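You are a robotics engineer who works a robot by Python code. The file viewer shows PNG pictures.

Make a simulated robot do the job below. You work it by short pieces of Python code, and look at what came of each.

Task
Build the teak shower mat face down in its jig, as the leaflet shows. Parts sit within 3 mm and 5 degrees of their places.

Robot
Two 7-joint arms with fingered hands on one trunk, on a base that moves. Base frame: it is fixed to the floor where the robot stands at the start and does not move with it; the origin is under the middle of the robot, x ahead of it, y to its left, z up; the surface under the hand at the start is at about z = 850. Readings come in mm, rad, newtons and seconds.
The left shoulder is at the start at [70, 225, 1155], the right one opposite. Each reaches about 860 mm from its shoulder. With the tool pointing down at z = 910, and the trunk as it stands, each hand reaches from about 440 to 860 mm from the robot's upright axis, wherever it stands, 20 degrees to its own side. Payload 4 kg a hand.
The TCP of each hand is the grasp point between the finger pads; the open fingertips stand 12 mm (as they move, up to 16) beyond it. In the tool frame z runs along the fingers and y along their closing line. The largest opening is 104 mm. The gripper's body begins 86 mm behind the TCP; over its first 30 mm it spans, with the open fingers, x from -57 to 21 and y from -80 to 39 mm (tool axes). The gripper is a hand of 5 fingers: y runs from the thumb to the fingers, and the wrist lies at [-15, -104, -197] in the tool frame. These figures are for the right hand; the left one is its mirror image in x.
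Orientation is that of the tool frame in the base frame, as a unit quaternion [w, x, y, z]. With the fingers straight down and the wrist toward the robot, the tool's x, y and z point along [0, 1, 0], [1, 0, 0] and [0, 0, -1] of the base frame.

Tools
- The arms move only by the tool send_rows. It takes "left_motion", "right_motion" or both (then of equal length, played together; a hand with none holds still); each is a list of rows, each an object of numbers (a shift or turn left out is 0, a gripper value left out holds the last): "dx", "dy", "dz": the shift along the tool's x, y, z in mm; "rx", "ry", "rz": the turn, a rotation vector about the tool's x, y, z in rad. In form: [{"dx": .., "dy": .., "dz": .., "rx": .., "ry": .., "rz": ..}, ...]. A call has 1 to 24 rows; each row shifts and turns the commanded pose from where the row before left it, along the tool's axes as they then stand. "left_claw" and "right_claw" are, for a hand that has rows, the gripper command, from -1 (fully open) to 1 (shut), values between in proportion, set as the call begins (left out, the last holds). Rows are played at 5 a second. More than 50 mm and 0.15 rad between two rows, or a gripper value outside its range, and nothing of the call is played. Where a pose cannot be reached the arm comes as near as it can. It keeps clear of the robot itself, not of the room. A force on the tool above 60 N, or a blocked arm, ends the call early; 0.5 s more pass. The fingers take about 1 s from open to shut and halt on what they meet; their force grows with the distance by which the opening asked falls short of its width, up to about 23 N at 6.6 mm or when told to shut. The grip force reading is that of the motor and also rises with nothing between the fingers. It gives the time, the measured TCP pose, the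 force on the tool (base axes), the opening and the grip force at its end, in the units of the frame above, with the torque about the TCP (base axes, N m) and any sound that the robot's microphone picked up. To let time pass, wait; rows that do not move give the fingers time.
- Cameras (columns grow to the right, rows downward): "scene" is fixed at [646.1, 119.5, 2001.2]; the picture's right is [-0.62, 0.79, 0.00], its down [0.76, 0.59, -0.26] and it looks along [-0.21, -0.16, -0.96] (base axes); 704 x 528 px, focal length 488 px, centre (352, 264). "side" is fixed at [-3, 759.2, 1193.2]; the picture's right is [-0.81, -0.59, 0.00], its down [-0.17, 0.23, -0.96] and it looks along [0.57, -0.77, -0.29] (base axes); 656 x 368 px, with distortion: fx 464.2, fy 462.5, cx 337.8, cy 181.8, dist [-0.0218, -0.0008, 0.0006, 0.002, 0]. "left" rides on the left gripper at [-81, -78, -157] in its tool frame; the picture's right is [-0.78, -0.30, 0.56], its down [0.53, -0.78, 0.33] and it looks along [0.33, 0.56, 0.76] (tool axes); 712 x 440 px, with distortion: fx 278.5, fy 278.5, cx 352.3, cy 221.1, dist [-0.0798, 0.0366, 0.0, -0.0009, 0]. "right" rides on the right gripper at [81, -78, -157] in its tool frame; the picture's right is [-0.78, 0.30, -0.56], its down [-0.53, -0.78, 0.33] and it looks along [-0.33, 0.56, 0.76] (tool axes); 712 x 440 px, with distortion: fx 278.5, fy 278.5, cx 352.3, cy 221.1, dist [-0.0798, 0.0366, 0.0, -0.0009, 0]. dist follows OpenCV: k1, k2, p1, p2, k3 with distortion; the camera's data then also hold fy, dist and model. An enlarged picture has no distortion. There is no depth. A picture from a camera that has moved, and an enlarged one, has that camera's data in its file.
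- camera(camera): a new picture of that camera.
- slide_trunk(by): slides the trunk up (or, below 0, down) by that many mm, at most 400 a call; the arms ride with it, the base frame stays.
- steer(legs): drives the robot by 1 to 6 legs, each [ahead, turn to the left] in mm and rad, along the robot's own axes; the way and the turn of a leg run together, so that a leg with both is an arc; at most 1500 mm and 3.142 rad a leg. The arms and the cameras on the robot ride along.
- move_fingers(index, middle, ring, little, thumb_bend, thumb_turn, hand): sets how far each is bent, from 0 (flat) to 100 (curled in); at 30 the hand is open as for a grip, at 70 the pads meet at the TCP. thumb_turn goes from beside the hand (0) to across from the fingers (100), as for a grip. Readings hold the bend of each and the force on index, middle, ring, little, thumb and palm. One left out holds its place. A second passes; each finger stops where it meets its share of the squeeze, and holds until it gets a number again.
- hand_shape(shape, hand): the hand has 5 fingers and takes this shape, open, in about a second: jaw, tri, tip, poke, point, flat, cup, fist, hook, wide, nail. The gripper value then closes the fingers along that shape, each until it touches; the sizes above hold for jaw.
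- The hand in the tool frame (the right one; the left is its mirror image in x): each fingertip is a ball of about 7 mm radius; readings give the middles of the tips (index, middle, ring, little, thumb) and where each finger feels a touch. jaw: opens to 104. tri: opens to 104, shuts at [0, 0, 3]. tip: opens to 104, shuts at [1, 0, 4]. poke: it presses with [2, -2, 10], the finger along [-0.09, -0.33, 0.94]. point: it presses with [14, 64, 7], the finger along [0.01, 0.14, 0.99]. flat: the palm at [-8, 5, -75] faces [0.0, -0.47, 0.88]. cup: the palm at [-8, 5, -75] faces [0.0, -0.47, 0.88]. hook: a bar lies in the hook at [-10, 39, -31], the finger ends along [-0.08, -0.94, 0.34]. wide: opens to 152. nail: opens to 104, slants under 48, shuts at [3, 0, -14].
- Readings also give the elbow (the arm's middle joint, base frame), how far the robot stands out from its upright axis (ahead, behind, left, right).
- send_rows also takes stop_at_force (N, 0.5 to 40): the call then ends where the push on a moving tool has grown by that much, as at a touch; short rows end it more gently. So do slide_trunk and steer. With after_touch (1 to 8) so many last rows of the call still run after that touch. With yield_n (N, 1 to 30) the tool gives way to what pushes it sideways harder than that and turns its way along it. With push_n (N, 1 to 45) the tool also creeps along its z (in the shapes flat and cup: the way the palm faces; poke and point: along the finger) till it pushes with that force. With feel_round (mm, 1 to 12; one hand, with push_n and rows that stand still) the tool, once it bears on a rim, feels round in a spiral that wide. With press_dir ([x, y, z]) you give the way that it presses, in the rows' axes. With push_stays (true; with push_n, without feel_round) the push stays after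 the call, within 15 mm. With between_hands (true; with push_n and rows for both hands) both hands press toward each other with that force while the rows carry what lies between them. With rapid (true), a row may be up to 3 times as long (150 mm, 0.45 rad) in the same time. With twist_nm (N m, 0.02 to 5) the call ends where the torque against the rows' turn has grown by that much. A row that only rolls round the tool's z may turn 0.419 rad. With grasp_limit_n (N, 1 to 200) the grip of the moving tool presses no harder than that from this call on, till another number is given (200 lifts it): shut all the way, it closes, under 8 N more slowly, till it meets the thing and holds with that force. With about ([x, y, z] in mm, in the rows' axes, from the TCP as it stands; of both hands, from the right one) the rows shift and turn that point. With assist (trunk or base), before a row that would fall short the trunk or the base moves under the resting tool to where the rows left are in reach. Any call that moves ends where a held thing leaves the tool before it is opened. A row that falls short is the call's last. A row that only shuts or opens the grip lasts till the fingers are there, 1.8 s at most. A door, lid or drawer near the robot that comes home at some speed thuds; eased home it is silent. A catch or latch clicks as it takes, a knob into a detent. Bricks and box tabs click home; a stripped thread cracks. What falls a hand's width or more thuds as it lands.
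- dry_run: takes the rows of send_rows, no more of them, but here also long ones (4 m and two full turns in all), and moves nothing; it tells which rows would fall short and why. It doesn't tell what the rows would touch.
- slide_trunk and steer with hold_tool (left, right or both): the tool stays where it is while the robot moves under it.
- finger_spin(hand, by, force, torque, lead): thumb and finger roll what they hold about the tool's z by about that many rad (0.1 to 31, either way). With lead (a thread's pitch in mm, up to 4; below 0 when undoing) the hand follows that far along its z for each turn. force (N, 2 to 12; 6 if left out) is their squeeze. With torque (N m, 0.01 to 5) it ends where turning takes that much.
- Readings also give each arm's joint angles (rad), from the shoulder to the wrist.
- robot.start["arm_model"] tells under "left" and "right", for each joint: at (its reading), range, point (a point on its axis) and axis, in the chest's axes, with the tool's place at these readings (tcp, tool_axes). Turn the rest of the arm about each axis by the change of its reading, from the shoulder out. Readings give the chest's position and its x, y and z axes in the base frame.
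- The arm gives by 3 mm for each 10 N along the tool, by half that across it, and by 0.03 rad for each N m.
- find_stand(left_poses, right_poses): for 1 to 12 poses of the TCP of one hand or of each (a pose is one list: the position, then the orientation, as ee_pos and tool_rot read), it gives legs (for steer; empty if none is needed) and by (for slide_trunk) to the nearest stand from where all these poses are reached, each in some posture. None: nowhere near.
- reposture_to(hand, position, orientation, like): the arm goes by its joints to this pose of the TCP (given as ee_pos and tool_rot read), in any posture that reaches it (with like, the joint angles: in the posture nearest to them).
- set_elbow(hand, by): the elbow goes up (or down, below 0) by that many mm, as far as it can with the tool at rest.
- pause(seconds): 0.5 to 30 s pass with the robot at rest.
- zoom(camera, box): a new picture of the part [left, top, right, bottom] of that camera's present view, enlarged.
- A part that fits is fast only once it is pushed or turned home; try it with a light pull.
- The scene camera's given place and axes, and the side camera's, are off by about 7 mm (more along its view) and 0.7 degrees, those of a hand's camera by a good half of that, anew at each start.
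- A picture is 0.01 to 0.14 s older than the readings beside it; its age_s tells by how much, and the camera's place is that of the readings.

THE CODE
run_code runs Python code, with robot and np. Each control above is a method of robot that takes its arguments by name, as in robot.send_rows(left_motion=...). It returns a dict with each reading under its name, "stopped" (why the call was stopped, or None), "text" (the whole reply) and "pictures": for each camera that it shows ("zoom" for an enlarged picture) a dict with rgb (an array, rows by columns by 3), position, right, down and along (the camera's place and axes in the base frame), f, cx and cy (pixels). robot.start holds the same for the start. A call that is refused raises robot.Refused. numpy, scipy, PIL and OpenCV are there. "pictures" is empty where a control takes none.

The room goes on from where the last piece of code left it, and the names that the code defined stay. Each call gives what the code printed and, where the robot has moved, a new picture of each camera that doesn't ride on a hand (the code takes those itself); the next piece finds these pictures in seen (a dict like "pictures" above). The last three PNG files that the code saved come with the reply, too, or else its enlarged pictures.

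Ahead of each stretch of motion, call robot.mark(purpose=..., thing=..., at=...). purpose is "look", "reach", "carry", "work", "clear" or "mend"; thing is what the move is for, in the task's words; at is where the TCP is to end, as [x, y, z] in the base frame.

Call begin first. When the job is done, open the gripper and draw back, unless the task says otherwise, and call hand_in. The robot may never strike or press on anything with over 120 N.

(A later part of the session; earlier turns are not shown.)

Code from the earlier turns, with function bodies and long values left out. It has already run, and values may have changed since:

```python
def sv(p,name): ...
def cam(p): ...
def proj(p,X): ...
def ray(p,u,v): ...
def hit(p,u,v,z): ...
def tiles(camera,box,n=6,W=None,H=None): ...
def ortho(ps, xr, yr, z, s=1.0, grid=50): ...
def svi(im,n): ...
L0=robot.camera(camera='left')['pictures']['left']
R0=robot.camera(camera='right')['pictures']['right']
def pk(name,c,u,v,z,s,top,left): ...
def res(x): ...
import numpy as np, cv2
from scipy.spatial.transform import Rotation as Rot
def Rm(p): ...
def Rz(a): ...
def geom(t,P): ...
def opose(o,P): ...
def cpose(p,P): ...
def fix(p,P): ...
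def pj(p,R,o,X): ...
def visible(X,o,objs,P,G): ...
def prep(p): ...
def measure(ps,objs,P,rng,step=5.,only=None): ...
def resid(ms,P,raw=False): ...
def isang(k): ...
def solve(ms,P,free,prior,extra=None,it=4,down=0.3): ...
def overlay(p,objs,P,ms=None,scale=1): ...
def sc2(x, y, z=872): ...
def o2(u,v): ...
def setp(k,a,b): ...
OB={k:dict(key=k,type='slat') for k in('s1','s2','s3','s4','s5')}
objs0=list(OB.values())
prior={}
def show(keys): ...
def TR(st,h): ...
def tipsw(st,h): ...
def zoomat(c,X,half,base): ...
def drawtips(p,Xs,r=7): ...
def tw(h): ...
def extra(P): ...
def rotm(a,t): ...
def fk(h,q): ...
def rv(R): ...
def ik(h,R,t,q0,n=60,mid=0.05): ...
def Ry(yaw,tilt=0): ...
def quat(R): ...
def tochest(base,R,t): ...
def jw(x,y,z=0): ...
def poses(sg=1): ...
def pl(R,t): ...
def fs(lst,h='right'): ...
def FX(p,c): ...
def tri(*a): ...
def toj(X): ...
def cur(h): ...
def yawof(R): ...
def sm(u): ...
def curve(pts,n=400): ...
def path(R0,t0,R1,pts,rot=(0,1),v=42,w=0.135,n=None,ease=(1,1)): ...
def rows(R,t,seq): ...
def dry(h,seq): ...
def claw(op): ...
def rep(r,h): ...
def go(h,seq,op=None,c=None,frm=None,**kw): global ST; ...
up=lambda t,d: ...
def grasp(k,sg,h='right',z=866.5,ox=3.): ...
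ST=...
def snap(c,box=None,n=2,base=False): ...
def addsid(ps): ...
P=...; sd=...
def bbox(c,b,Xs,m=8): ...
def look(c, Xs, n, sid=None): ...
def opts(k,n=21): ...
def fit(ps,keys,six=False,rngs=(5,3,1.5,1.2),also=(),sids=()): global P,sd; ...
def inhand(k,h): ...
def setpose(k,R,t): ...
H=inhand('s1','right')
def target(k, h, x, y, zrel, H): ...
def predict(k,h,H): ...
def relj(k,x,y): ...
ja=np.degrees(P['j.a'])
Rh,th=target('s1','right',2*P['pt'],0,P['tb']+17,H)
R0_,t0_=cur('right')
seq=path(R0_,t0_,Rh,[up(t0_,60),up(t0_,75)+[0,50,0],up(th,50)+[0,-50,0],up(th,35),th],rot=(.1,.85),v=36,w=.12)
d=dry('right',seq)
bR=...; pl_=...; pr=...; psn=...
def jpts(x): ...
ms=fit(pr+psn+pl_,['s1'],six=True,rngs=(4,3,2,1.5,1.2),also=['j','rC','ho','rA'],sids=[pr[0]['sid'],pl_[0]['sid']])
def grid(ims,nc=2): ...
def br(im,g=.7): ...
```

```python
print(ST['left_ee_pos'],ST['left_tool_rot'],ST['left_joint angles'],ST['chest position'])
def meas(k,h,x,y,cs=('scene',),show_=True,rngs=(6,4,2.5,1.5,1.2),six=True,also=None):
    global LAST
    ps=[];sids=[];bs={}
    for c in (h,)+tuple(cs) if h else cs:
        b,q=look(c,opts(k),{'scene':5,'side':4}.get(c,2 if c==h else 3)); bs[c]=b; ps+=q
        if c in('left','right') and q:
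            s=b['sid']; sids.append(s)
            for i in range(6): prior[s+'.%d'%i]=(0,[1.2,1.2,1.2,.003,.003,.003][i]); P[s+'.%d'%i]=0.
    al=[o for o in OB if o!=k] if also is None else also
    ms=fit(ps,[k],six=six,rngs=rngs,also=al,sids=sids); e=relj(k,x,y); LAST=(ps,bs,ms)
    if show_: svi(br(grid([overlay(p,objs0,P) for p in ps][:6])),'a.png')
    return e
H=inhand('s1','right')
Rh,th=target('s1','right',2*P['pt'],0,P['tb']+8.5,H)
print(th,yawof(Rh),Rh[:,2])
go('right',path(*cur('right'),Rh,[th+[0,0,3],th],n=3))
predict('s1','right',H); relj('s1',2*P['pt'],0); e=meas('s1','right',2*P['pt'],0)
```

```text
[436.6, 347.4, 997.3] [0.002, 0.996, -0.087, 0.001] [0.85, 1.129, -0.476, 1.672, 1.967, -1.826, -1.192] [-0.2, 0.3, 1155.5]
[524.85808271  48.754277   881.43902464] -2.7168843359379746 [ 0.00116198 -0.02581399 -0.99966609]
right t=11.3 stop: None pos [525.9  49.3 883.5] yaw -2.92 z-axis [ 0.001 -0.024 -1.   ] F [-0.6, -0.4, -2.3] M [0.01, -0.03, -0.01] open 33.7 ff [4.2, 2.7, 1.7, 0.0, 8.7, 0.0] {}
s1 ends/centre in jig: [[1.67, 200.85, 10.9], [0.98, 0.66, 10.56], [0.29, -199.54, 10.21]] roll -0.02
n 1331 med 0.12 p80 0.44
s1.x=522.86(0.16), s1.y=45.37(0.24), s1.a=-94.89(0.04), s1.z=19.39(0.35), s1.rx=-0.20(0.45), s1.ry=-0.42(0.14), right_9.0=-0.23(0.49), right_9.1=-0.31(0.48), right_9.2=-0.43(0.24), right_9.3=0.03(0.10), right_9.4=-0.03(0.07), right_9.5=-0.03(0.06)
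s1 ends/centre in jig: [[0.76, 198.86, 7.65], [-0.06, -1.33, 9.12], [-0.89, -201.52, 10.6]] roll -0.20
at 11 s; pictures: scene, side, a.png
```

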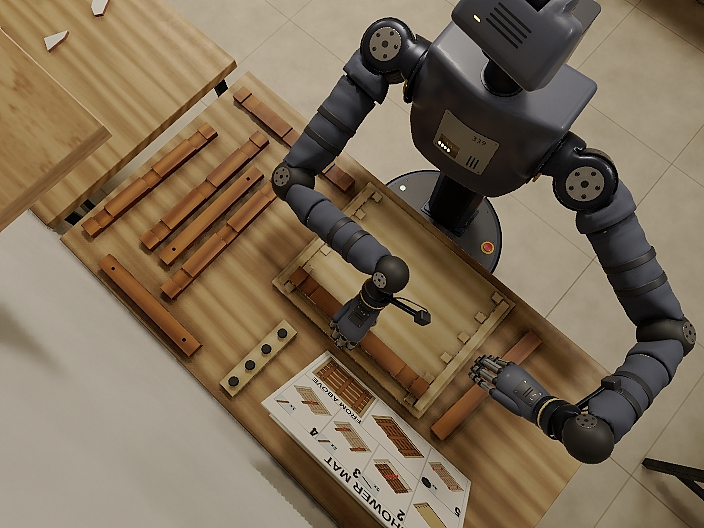

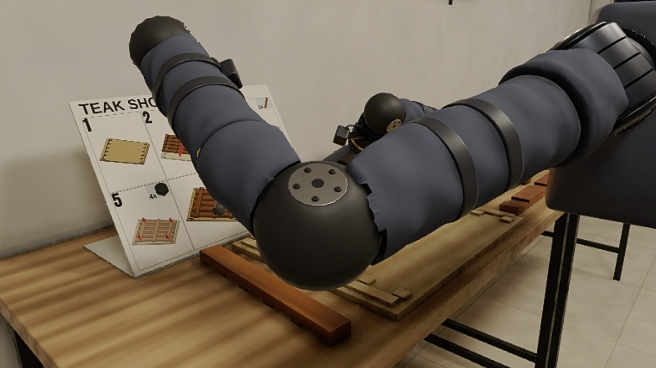

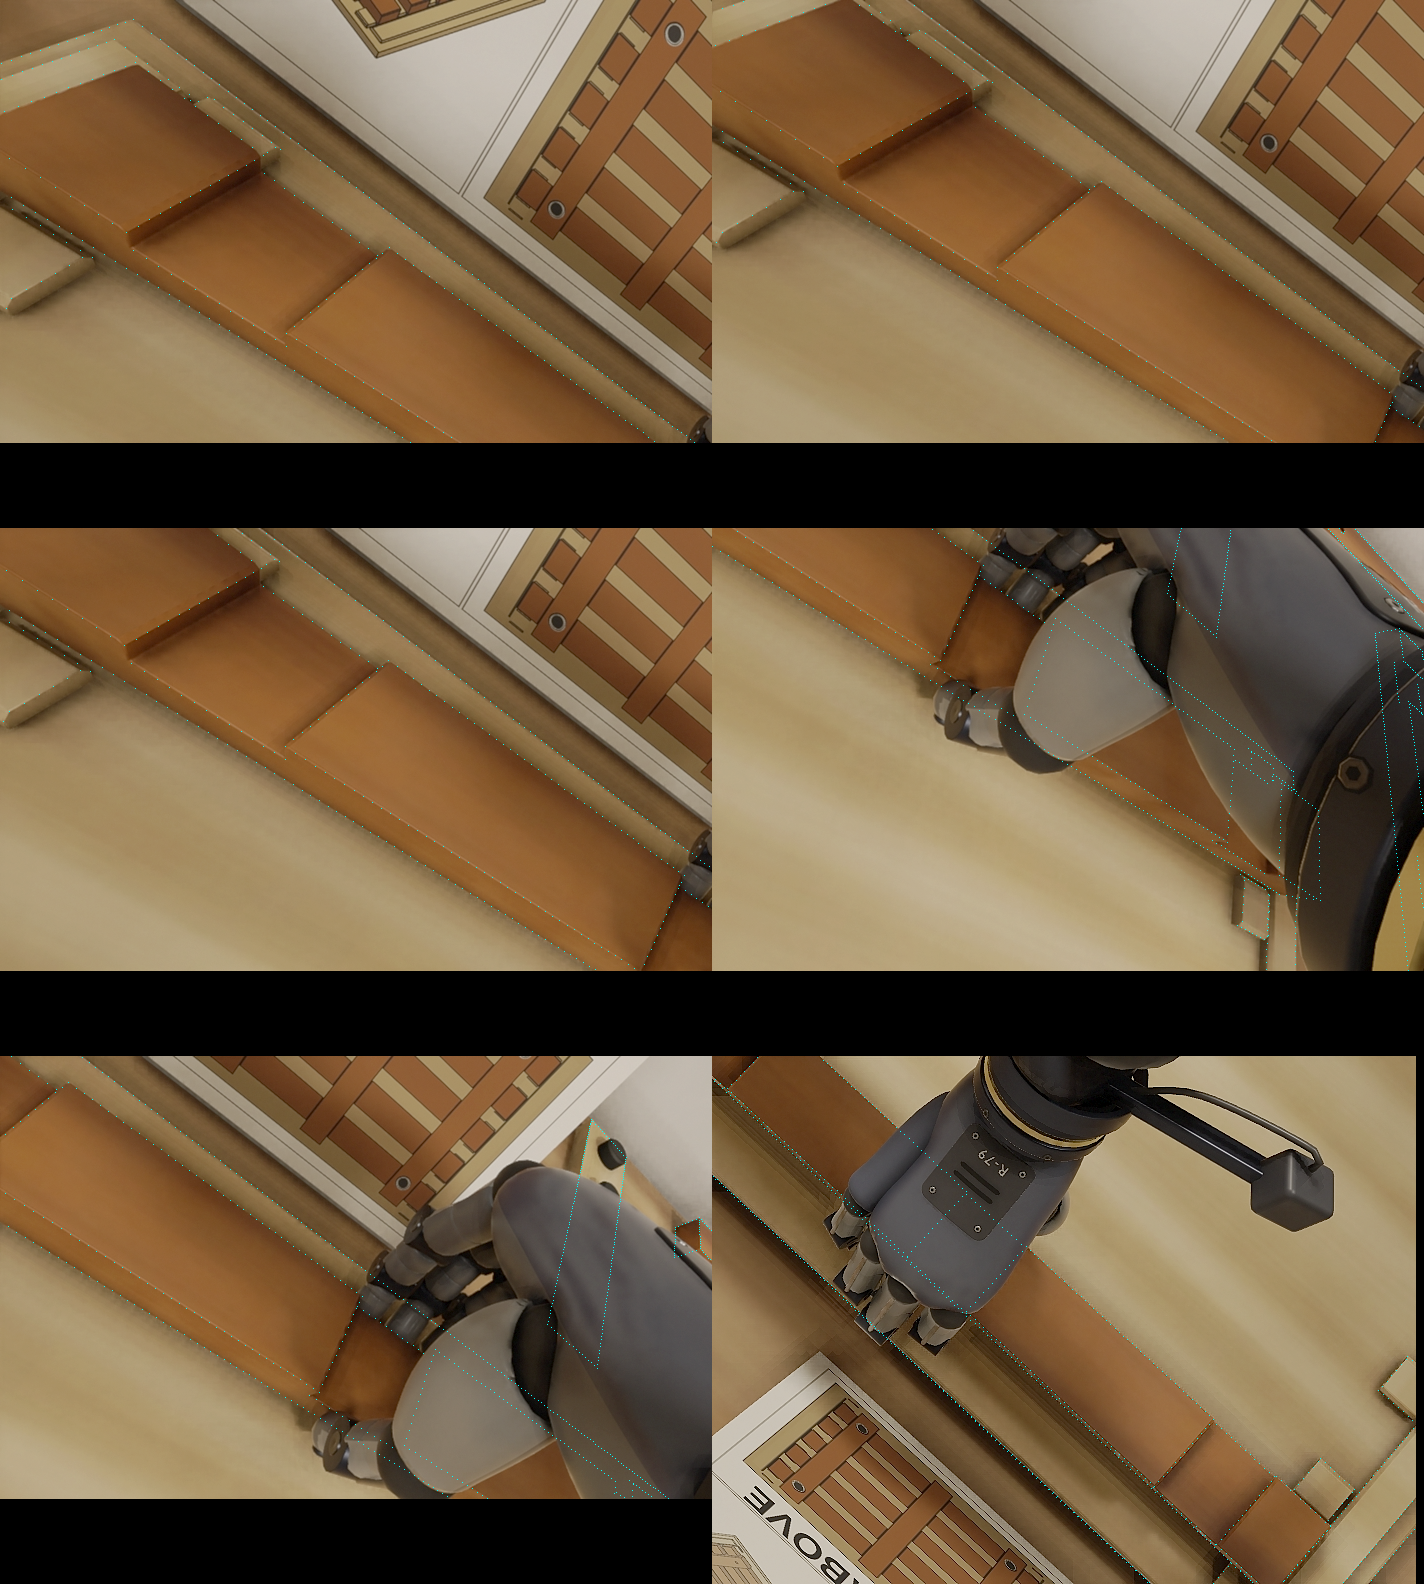

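```python
H=inhand('s1','right')
Rh,th=target('s1','right',2*P['pt'],0,P['tb']-1.0,H)
R,t=cur('right')
seq=[(Rh,up(th,8)),(Rh,up(th,4)),(Rh,up(th,1.5)),(Rh,th)]
go('right',seq,stop_at_force=6)
predict('s1','right',H); e=meas('s1','right',2*P['pt'],0)
```

```text
right t=12.4 stop: None pos [524.5  49.3 874.3] yaw -2.43 z-axis [ 0.01  -0.019 -1.   ] F [-0.2, -0.6, 3.4] M [-0.01, 0.0, -0.02] open 34.4 ff [3.8, 2.4, 0.9, 0.1, 7.2, 0.0] {}
n 1169 med 0.16 p80 0.55
s1.x=522.60(0.18), s1.y=47.04(0.31), s1.a=-94.54(0.05), s1.z=12.36(0.40), s1.rx=-0.30(0.51), s1.ry=0.06(0.17), right_11.0=-1.15(0.54), right_11.1=-0.24(0.52), right_11.2=-0.44(0.30), right_11.3=0.02(0.10), right_11.4=-0.05(0.08), right_11.5=-0.07(0.07)
s1 ends/centre in jig: [[-0.83, 200.51, 2.29], [-0.45, 0.31, 2.09], [-0.07, -199.88, 1.9]] roll -0.30
at 12 s; pictures: scene, side, a.png
```

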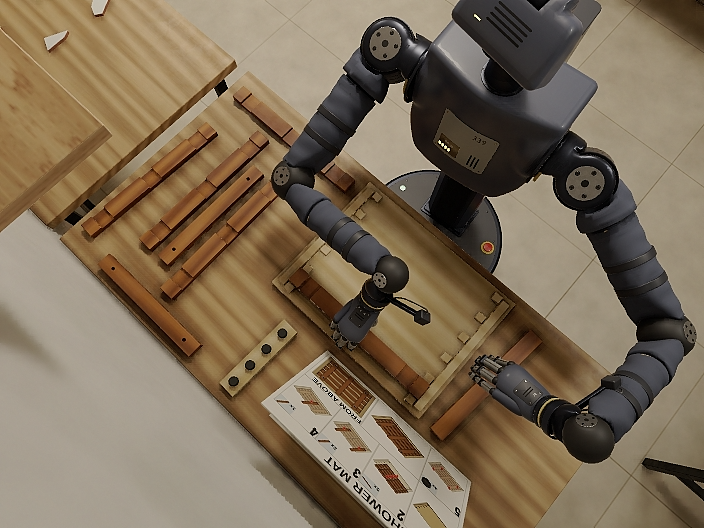

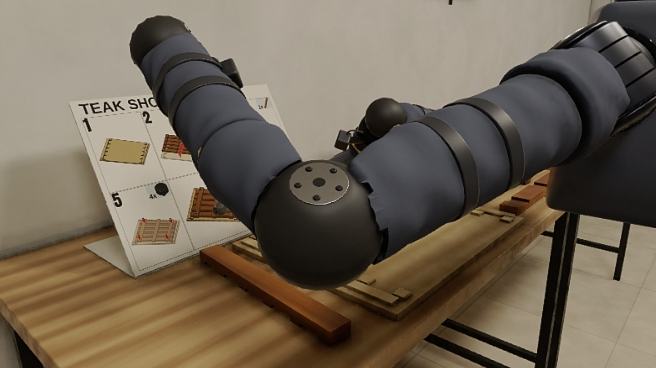

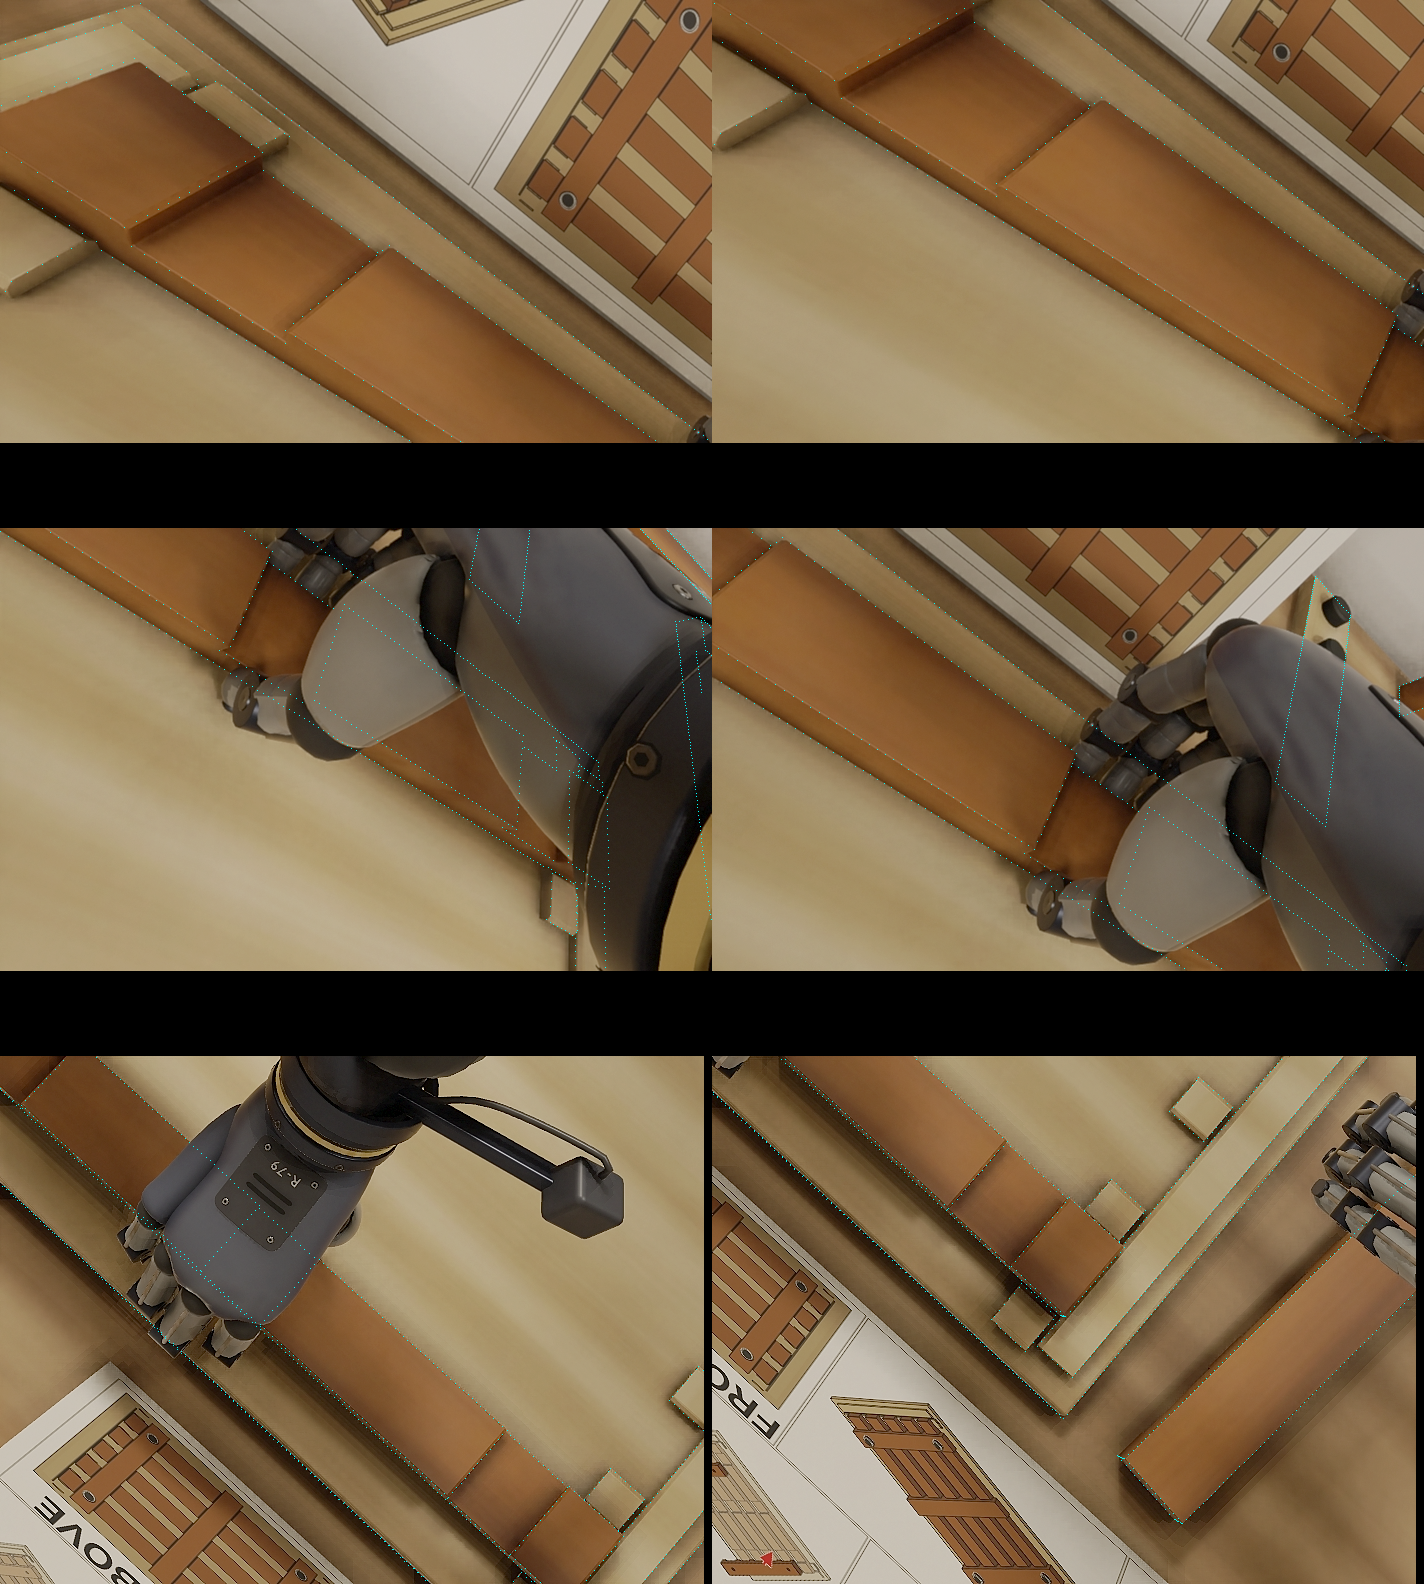

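```python
MT={}
for h,p in(('left',L0),('right',R0)):
    R,t=TR(robot.start,h); MT[h]=(R.T@Rm(p),R.T@(p['position']-t)); print(h,MT[h][0].round(3).T,MT[h][1].round(1))
def tcp_from(b,corr=False):
    h=b['cam']; R,o=Rm(b),np.array(b['position'])
    if corr and b['sid']+'.0' in P:
        d=np.array([P[b['sid']+'.%d'%i] for i in range(6)]); o=o+R@d[:3]; R=R@Rot.from_rotvec(d[3:]).as_matrix()
    Rt=R@MT[h][0].T; return Rt,o-Rt@MT[h][1]
b=LAST[1]['right']
for c in(False,True):
    R,t=tcp_from(b,c); print(t.round(1),yawof(R),R[:,2].round(4))
print(cur('right')[1],yawof(cur('right')[0]),cur('right')[0][:,2].round(4))
r=robot.camera(camera='right'); print(r['text'])
R,t=tcp_from(r['pictures']['right']|{'cam':'right','sid':''}); print(t)
r=robot.camera(camera='left'); R,t=tcp_from(r['pictures']['left']|{'cam':'left','sid':''}); print(t,cur('left')[1],ST['chest position'],ST['left_joint angles'])
```

```text
left [[-0.776 -0.295  0.557]
 [ 0.533 -0.778  0.331]
 [ 0.336  0.554  0.761]] [ -80.4  -76.9 -155.5]
right [[-0.777  0.295 -0.555]
 [-0.534 -0.777  0.334]
 [-0.333  0.556  0.762]] [  80.3  -77.4 -155.7]
[524.8  49.6 874.9] -2.5451985956873022 [ 0.0088 -0.0208 -0.9997]
[524.5  50.9 874.6] -2.4661447820092146 [ 0.0082 -0.0207 -0.9998]
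[524.5  49.3 874.3] -2.425502561828702 [ 0.0095 -0.0186 -0.9998]
taken
[524.82708398  49.64736182 874.91881885]
[ 434.53116576  347.93950013 1000.43201025] [435.9 347.1 997.7] [-1.4, -0.5, 1155.4] [0.846, 1.129, -0.478, 1.672, 1.967, -1.824, -1.194]
at 12 s; pictures: none, as the robot has not moved
```

```python
def grasp(k,sg,h='right',z=862.3,ox=0.,pre=1.5):
    m=1 if h=='right' else -1
    R=Ry(np.degrees(P[k+'.a'])+90*sg+pre*m); t=np.array([P[k+'.x'],P[k+'.y'],z])+R[:,0]*ox*m+R[:,1]*1.2; return R,t
def locate(h,keys=None,n=2,pts=None,rngs=(5,3,1.5,1.2)):
    # true hand pose from its camera against the resting parts
    global P,sd
    b,q=look(h,pts,n); s=b['sid']
    for i in range(6): prior[s+'.%d'%i]=(0,[1.5,1.5,1.5,.003,.003,.003][i]); P[s+'.%d'%i]=0.
    ms=fit(q,[],also=keys or list(OB),sids=[s],rngs=rngs); V=tcp_from(b,True); print('vision tcp',V[1].round(1),'%.2f'%yawof(V[0]),'read',cur(h)[1]); return V,b,q
def release(h,thing,op):
    R,t=cur(h); robot.mark(purpose='clear',thing=thing,at=[float(v) for v in t]); return go(h,[(R,t)],op=op)
V=tcp_from(LAST[1]['right'],True)
Rg,tg=grasp('s2',1)
seq=path(*V,Rg,[up(V[1],50),up(V[1],65)+[0,-50,0],up(tg,85)+[0,50,0],up(tg,70),up(tg,28)],rot=(.08,.88)); print(len(seq)); d=dry('right',seq); print(d[:60])
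if d.startswith('every'):
    release('right','first slat',49); print(ST['right_fingertips'])
    robot.mark(purpose='reach',thing='second slat',at=[float(v) for v in tg])
    go('right',seq,frm=V); print(seq[-1][1],yawof(Rg),ST['right_fingertips'])
    V,b,q=locate('right',pts=np.r_[opts('s2'),opts('rB')]); svi(br(overlay(b,objs0,P,scale=2)),'b.png')
    e=meas('s1',None,2*P['pt'],0,cs=('scene','left'))
```

```text
16
every row is in reach
right fingertips at the last pose, as 
right t=14.7 stop: None pos [524.7  49.8 874.6] yaw -2.43 z-axis [ 0.008 -0.02  -1.   ] F [-0.9, 0.8, -0.4] M [0.01, 0.01, 0.0] open 48.4 ff [0.0, 0.0, 0.0, 0.0, 0.0, 0.0] {}
[[5.7, 32.1, 3.9], [-11.1, 32.0, 4.4], [-27.0, 32.1, -0.4], [-42.5, 34.2, -12.3], [-0.5, -31.5, 2.2]]
right t=18.3 stop: None pos [ 528.8 -350.8  886. ] yaw 87.48 z-axis [-0.004  0.004 -1.   ] F [0.3, -0.7, -0.8] M [-0.02, -0.01, -0.01] open 48.5 ff [0.0, 0.0, 0.0, 0.1, 0.0, 0.0] {}
[ 528.5883716  -348.67583325  890.3       ] 87.75116927888199 [[5.7, 32.1, 3.9], [-11.2, 32.5, 3.8], [-27.0, 32.1, -0.4], [-42.5, 34.2, -12.3], [-0.5, -31.5, 2.2]]
n 757 med 0.12 p80 0.36
right_13.0=-2.43(0.56), right_13.1=1.03(0.39), right_13.2=1.02(0.23), right_13.3=0.07(0.08), right_13.4=0.03(0.11), right_13.5=-0.01(0.04)
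vision tcp [ 526.4 -351.8  885.5] 87.66 read [ 528.8 -350.8  886. ]
n 1899 med 0.18 p80 0.55
s1.x=522.75(0.18), s1.y=47.67(0.27), s1.a=-94.64(0.04), s1.z=12.51(0.32), s1.rx=0.71(0.52), s1.ry=0.04(0.10), left_15.0=2.92(0.36), left_15.1=2.76(0.42), left_15.2=-2.10(0.54), left_15.3=0.03(0.04), left_15.4=-0.29(0.03), left_15.5=-0.02(0.04)
s1 ends/centre in jig: [[-0.41, 201.15, 2.38], [-0.36, 0.95, 2.25], [-0.3, -199.24, 2.12]] roll 0.71
at 19 s; pictures: scene, side, b.png, a.png
```

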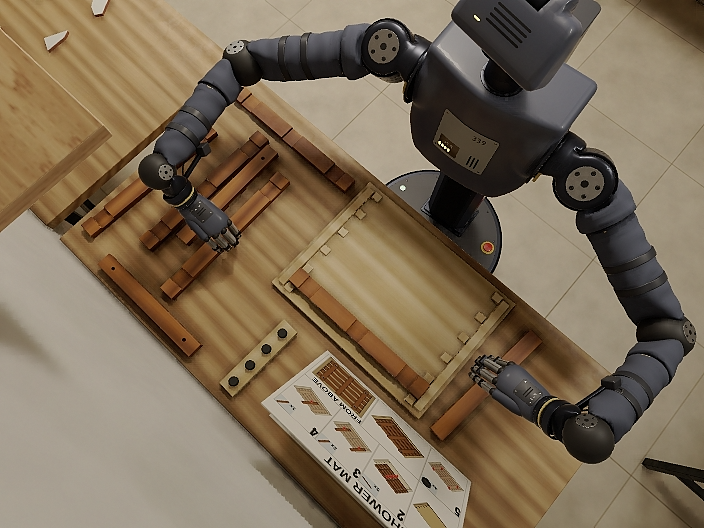

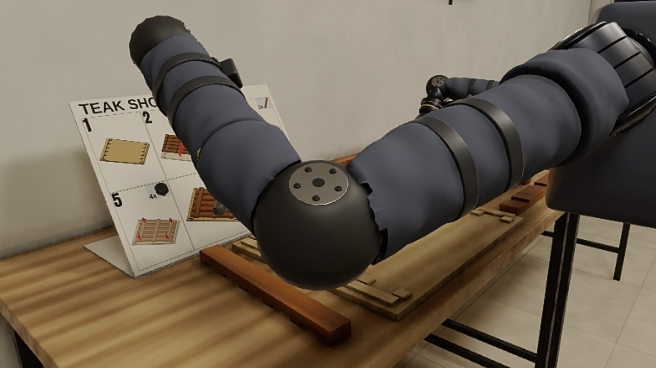

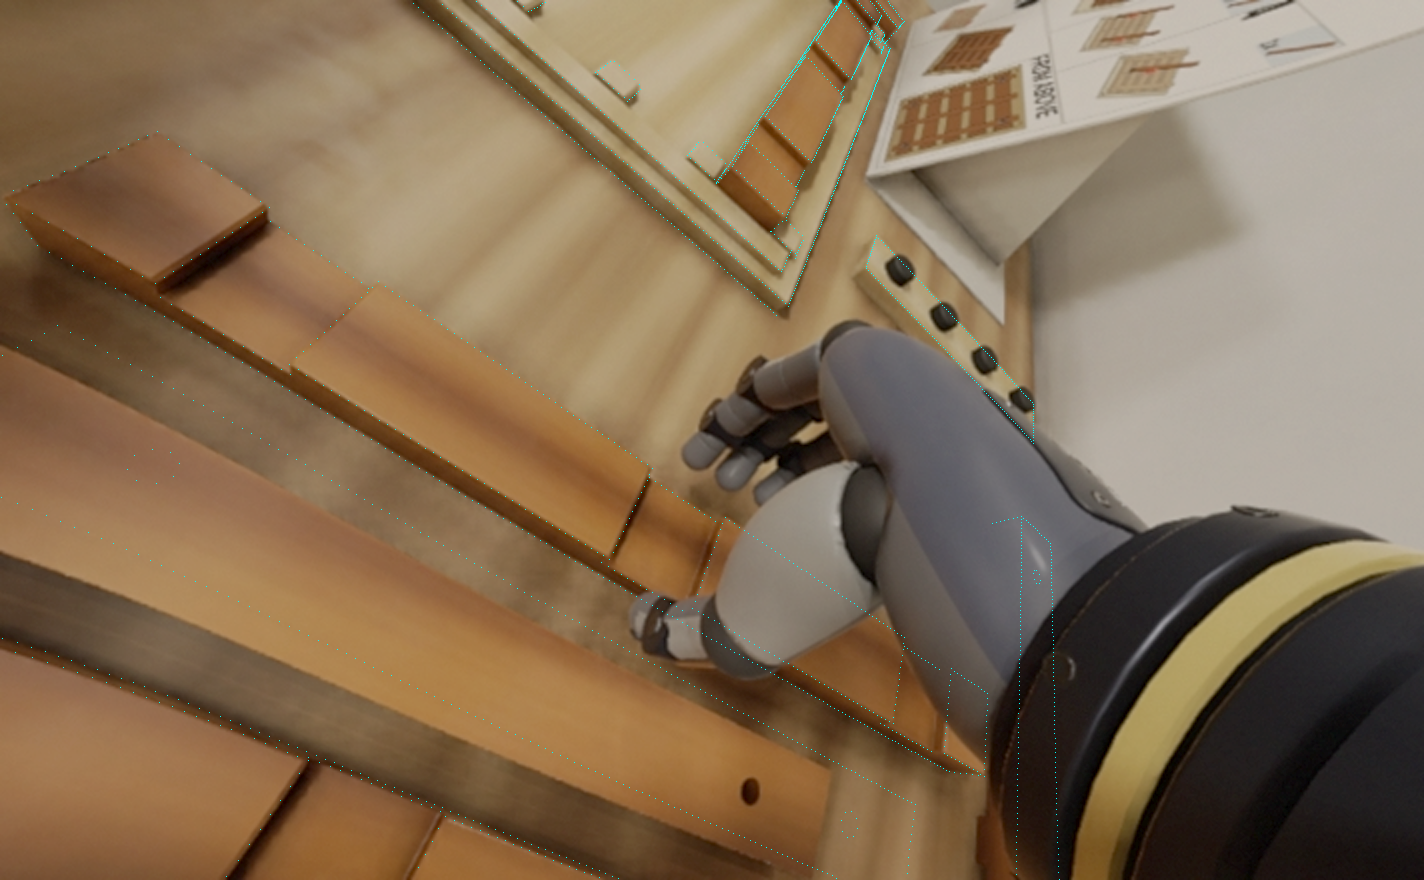

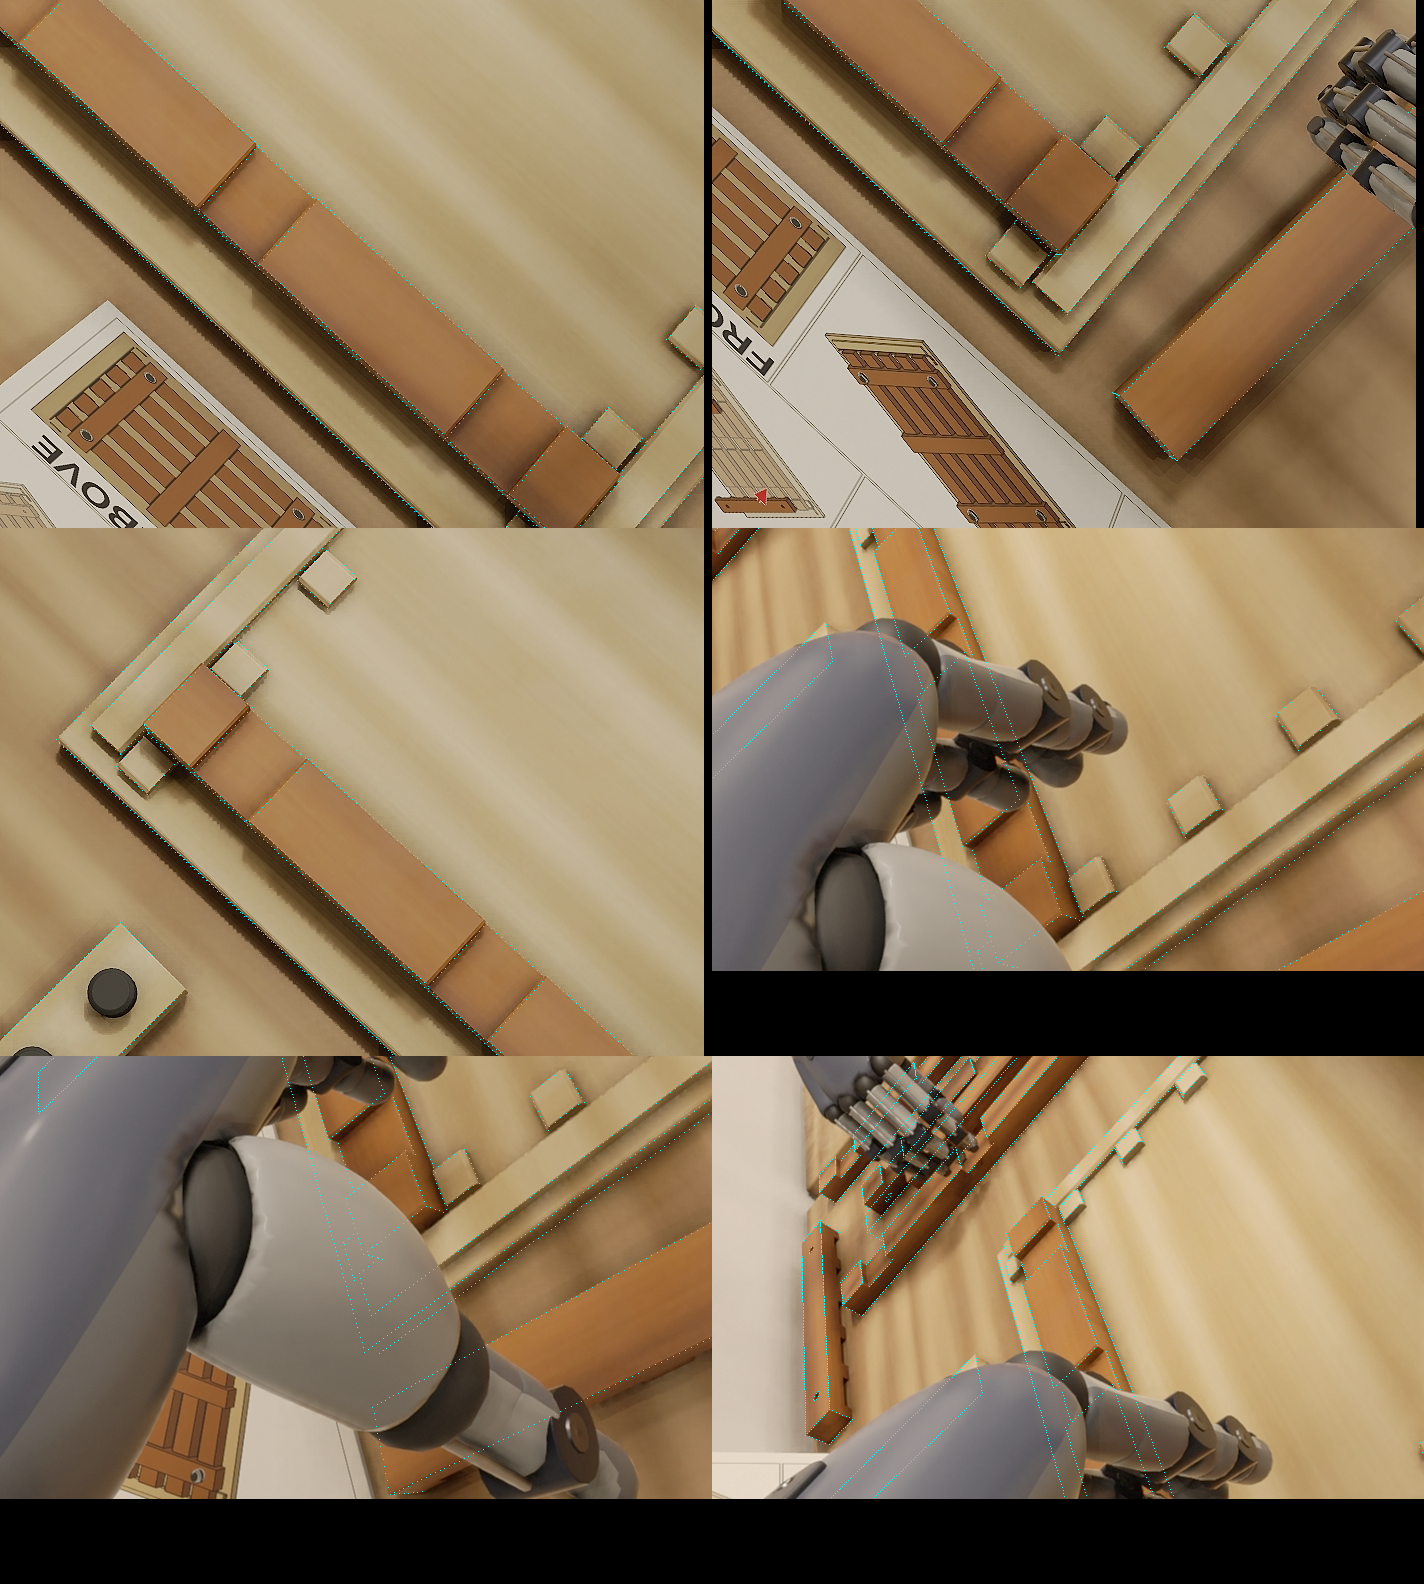

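```python
bS,T2=snap('scene',[70,80,370,370],4)
T2f=[fix(p,P) for p in T2]
svi(ortho(T2f,(180,830),(-700,-190),869.5,1.8),'a.png')
print(ST['text'])
```

```text
t: 18.3
left_ee_pos: [436.1, 347.5, 997.8]
left_tool_rot: [0.001, 0.996, -0.087, 0.001]
left_contact_force: [-0.3, 0.5, 0.7]
left_moment: [-0.01, 0.0, 0.01]
left_opening: 104.0
left_gripper_force: 0.0
left_shape: jaw
left_bend: [30.0, 30.0, 30.0, 30.0, 30.0, 97.0]
left_finger forces: [0.0, 0.1, 0.0, 0.0, 0.0, 0.1]
left_fingertips: [[-5.5, 57.5, 2.9], [11.0, 59.1, 4.5], [27.5, 60.0, -0.4], [43.3, 56.8, -19.5], [0.1, -59.5, 2.0]]
left_joint angles: [0.848, 1.131, -0.476, 1.674, 1.967, -1.826, -1.192]
left_elbow: [193.1, 522.1, 1072.2]
right_ee_pos: [528.8, -350.8, 886.0]
right_tool_rot: [-0.002, 0.022, 1.0, 0.002]
right_contact_force: [0.3, -0.7, -0.8]
right_moment: [-0.02, -0.01, -0.01]
right_opening: 48.5
right_gripper_force: 0.1
right_shape: jaw
right_bend: [51.0, 51.0, 51.0, 52.0, 52.0, 100.0]
right_finger forces: [0.0, 0.0, 0.0, 0.1, 0.0, 0.0]
right_fingertips: [[5.7, 32.1, 3.9], [-11.2, 32.5, 3.8], [-27.0, 32.1, -0.4], [-42.5, 34.2, -12.3], [-0.5, -31.5, 2.2]]
right_joint angles: [1.0, 1.028, -0.918, 1.333, 1.89, -1.487, -1.332]
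right_elbow: [231.5, -499.6, 1065.3]
right joints allow a turn about the tool's z of: [3.84, -1.92]
trunk travel left (down, up): [-650.0, 290.0]
robot x, y, heading: [-1.5, 1.0, 0.007]
stands out: [591.0, 270.0, 593.0, 572.0]
chest position: [-0.3, -0.1, 1156.4]
chest axes: [[1.0, 0.0, -0.0001], [0.0, 1.0, -0.0001], [0.0001, 0.0001, 1.0]]
at 19 s; pictures: a.png
```

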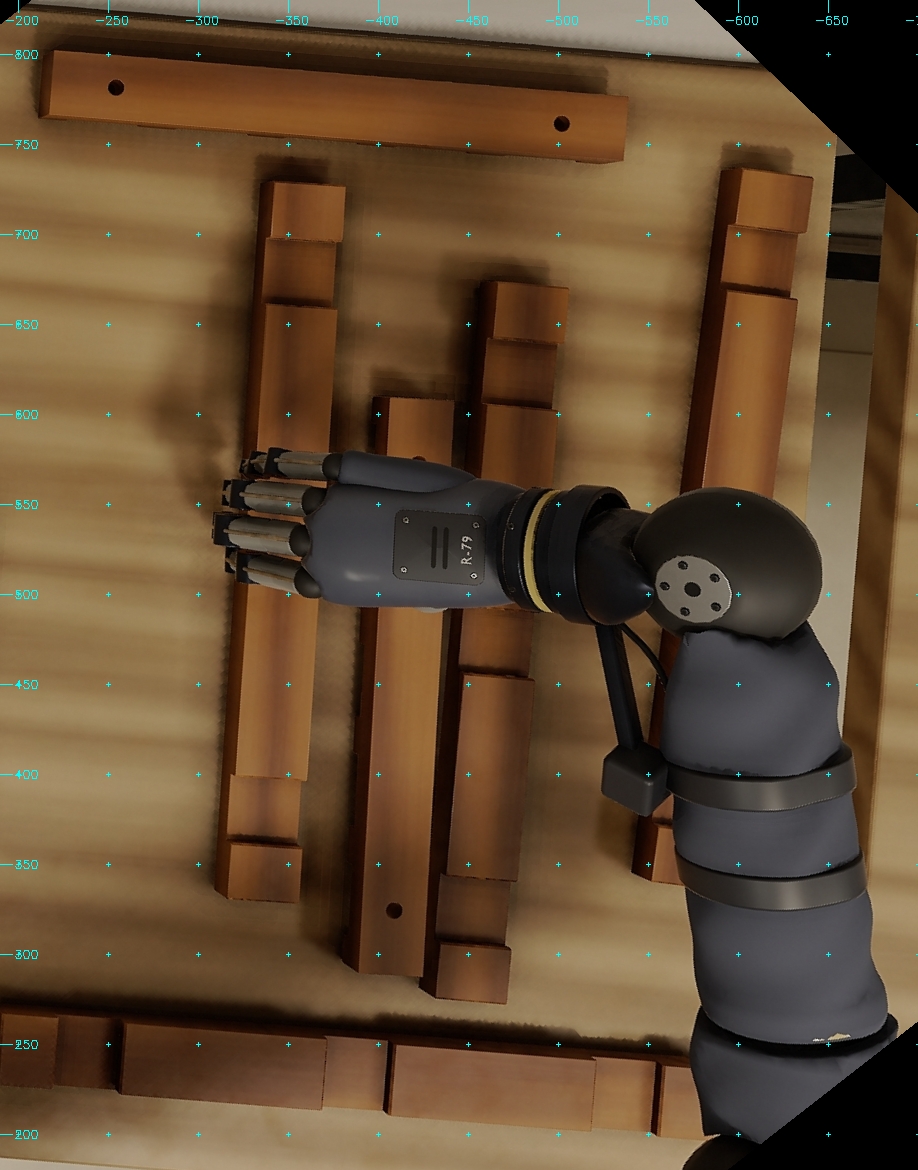

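```python
P['rB.x'],P['rB.y'],P['rB.a']=448.3,-415.7,np.radians(-3.1)
ms=fit(T2+q,['rB','s2','s3','s4','s5','rA'],rngs=(4,2,1.3),also=['j','ho','s1'],sids=[q[0]['sid']])
def gap(a,b,x):
    f=lambda k:P[k+'.y']+(x-P[k+'.x'])*np.tan(P[k+'.a']); w=lambda k:20 if k[0]=='s' else 18
    return abs(f(a)-f(b))-w(a)-w(b)
print([round(gap('rB','s3',x),1) for x in(300,400,472,550,600)],gap('rB','s2',528))
V=tcp_from(b,True); print(V[1]); svi(br(overlay(b,objs0,P,scale=2)),'b.png')
```

```text
n 3232 med 0.11 p80 0.31
rB.x=448.32(0.24), rB.y=-415.84(0.10), rB.a=-3.15(0.06), s2.x=528.52(0.23), s2.y=-349.90(0.08), s2.a=-3.76(0.04), s3.x=472.56(0.26), s3.y=-470.14(0.10), s3.a=-5.00(0.06), s4.x=535.74(0.31), s4.y=-598.11(0.18), s4.a=-7.30(0.09), s5.x=230.73(0.12), s5.y=-389.74(0.38), s5.a=85.48(0.06), rA.x=771.26(0.14), rA.y=-378.34(0.26), rA.a=85.35(0.08), right_13.0=-2.37(0.48), right_13.1=0.94(0.39), right_13.2=0.81(0.23), right_13.3=0.05(0.08), right_13.4=0.02(0.10), right_13.5=-0.01(0.05)
[np.float64(9.4), np.float64(12.6), np.float64(15.0), np.float64(17.5), np.float64(19.1)] 32.358129320565695
[ 526.35750031 -351.89747594  885.65933581]
at 19 s; pictures: b.png
```

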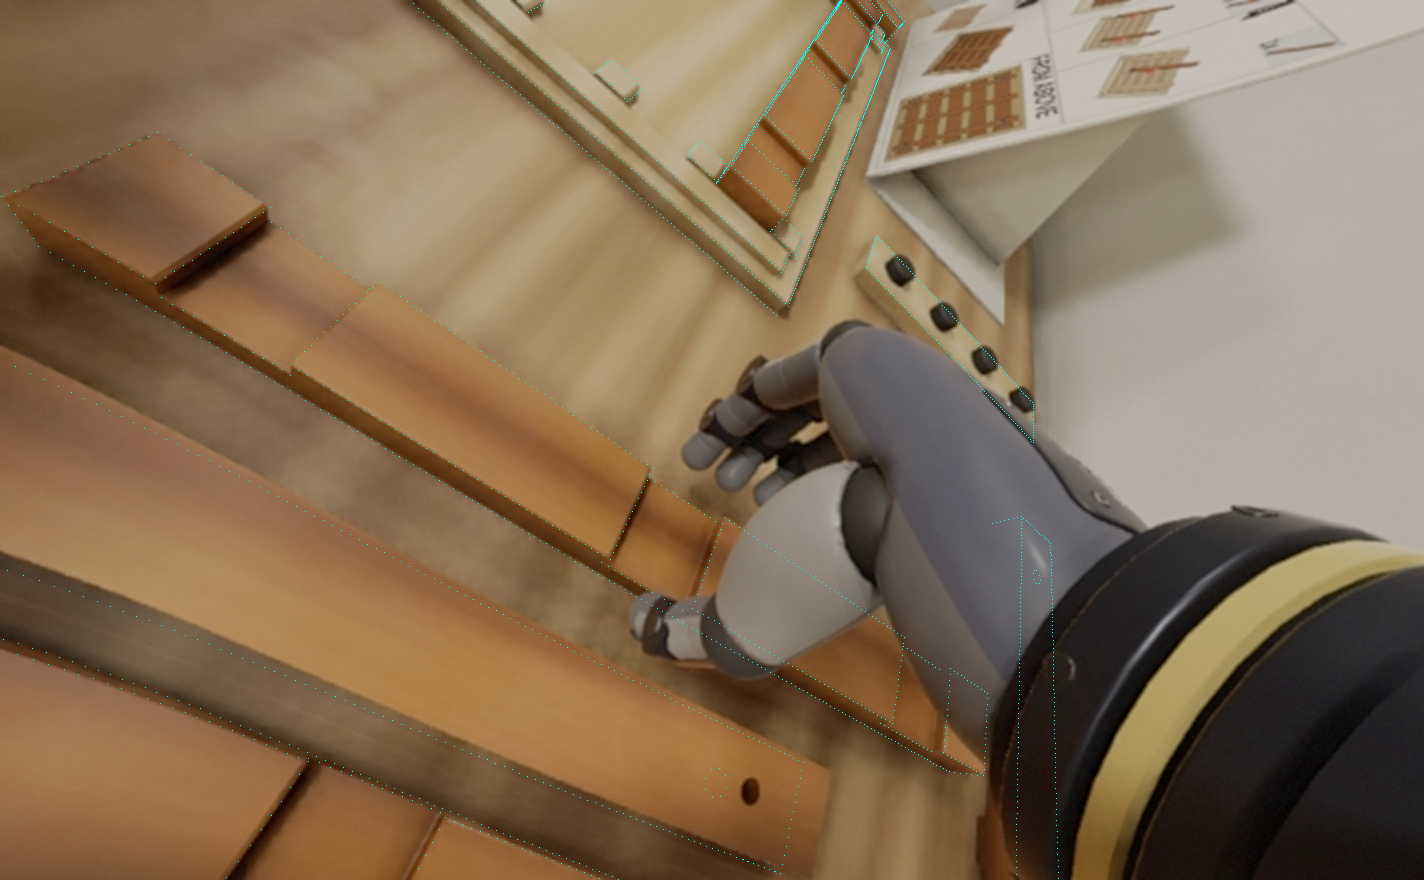

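```python
V,b,q=locate('right',pts=np.r_[opts('s2'),opts('rB')]); svi(br(overlay(b,objs0,P,scale=2)),'b.png')
bS,q2=look('scene',opts('rB'),5); ms=fit(q+q2,['rB'],rngs=(3,1.3))
```

```text
n 994 med 0.10 p80 0.25
right_17.0=-2.39(0.40), right_17.1=1.17(0.35), right_17.2=0.81(0.18), right_17.3=0.08(0.07), right_17.4=0.02(0.09), right_17.5=0.02(0.04)
vision tcp [ 526.5 -351.9  885.6] 87.65 read [ 528.8 -350.8  886. ]
n 324 med 0.07 p80 0.15
rB.x=448.38(0.18), rB.y=-415.81(0.09), rB.a=-3.16(0.05)
at 19 s; pictures: b.png
```

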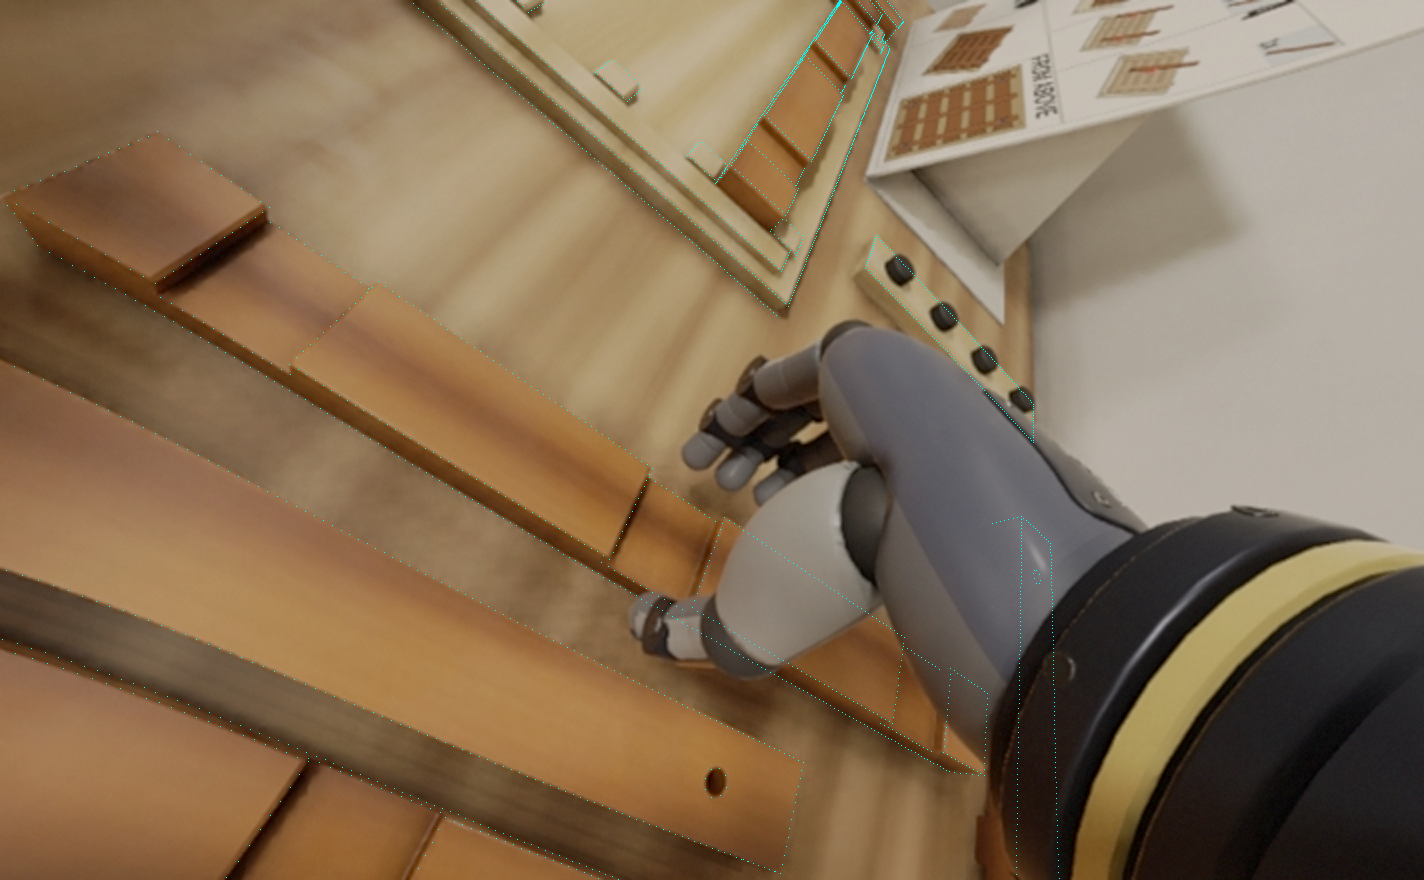

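```python
def pick(k,h,V,sg,thing,op=32,**kw):
    Rg,tg=grasp(k,sg,h,**kw)
    robot.mark(purpose='reach',thing=thing,at=[float(v) for v in tg])
    go(h,path(*V,Rg,[up(tg,(V[1][2]-tg[2])*.65),tg],rot=(0,.5),n=3),frm=V); print(tg)
    if ST['stopped'] is None and abs(ST[h+'_contact_force'][2])<5 and max(ST[h+'_finger forces'])<3:
        go(h,[cur(h)],op=op); print(ST[h+'_fingertips'],ST.get(h+'_touch')); return True
    return False
def held(k,h,x=0,y=0,**kw):
    e=meas(k,h,x,y,**kw); V=tcp_from(LAST[1][h],True); Ro,to=opose(OB[k],P); H=(V[0].T@Ro,V[0].T@(to-V[1]))
    print('V',V[1].round(1),'%.2f'%yawof(V[0]),'in hand',H[0].round(3).tolist(),H[1].round(1)); return V,H,e
if pick('s2','right',V,1,'second slat'):
    V,H,e=held('s2','right')
```

```text
right t=19.7 stop: None pos [ 531.5 -348.   863.8] yaw 87.59 z-axis [ 0.002 -0.004 -1.   ] F [-0.2, -0.2, 0.5] M [0.0, 0.01, 0.05] open 48.5 ff [0.0, 0.0, 0.0, 0.1, 0.0, 0.0] {}
[ 528.57196157 -348.69990267  862.3       ]
right t=21.0 stop: None pos [ 531.7 -347.9  863.7] yaw 87.59 z-axis [ 0.002 -0.002 -1.   ] F [0.3, -0.2, 0.1] M [-0.01, 0.04, 0.0] open 33.6 ff [10.2, 3.9, 2.8, 0.2, 16.8, 0.1] {}
[[6.2, 23.6, 3.8], [-11.0, 24.0, 4.1], [-28.2, 24.0, -0.3], [-42.7, 21.9, -12.3], [-0.1, -24.8, 2.9]] [[5.4, 20.1, 3.8], [-11.2, 19.6, 3.2], [-27.1, 18.8, 0.5], None, [0.1, -19.6, 2.7]]
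n 920 med 0.09 p80 0.29
s2.x=528.44(0.29), s2.y=-347.96(0.19), s2.a=-4.30(0.06), s2.z=0.14(0.29), s2.rx=0.34(0.46), s2.ry=0.05(0.13), right_19.0=-1.19(0.44), right_19.1=0.77(0.53), right_19.2=0.46(0.34), right_19.3=-0.03(0.10), right_19.4=-0.11(0.08), right_19.5=0.03(0.08)
s2 ends/centre in jig: [[-38.44, -394.15, -9.96], [161.75, -392.91, -10.12], [361.94, -391.66, -10.28]] roll 0.34
V [ 528.9 -348.2  862.7] 87.69 in hand [[-0.999, -0.035, -0.005], [-0.035, 0.999, -0.009], [0.005, -0.009, -1.0]] [ 0.6  0.3 14. ]
at 21 s; pictures: scene, side, a.png
```

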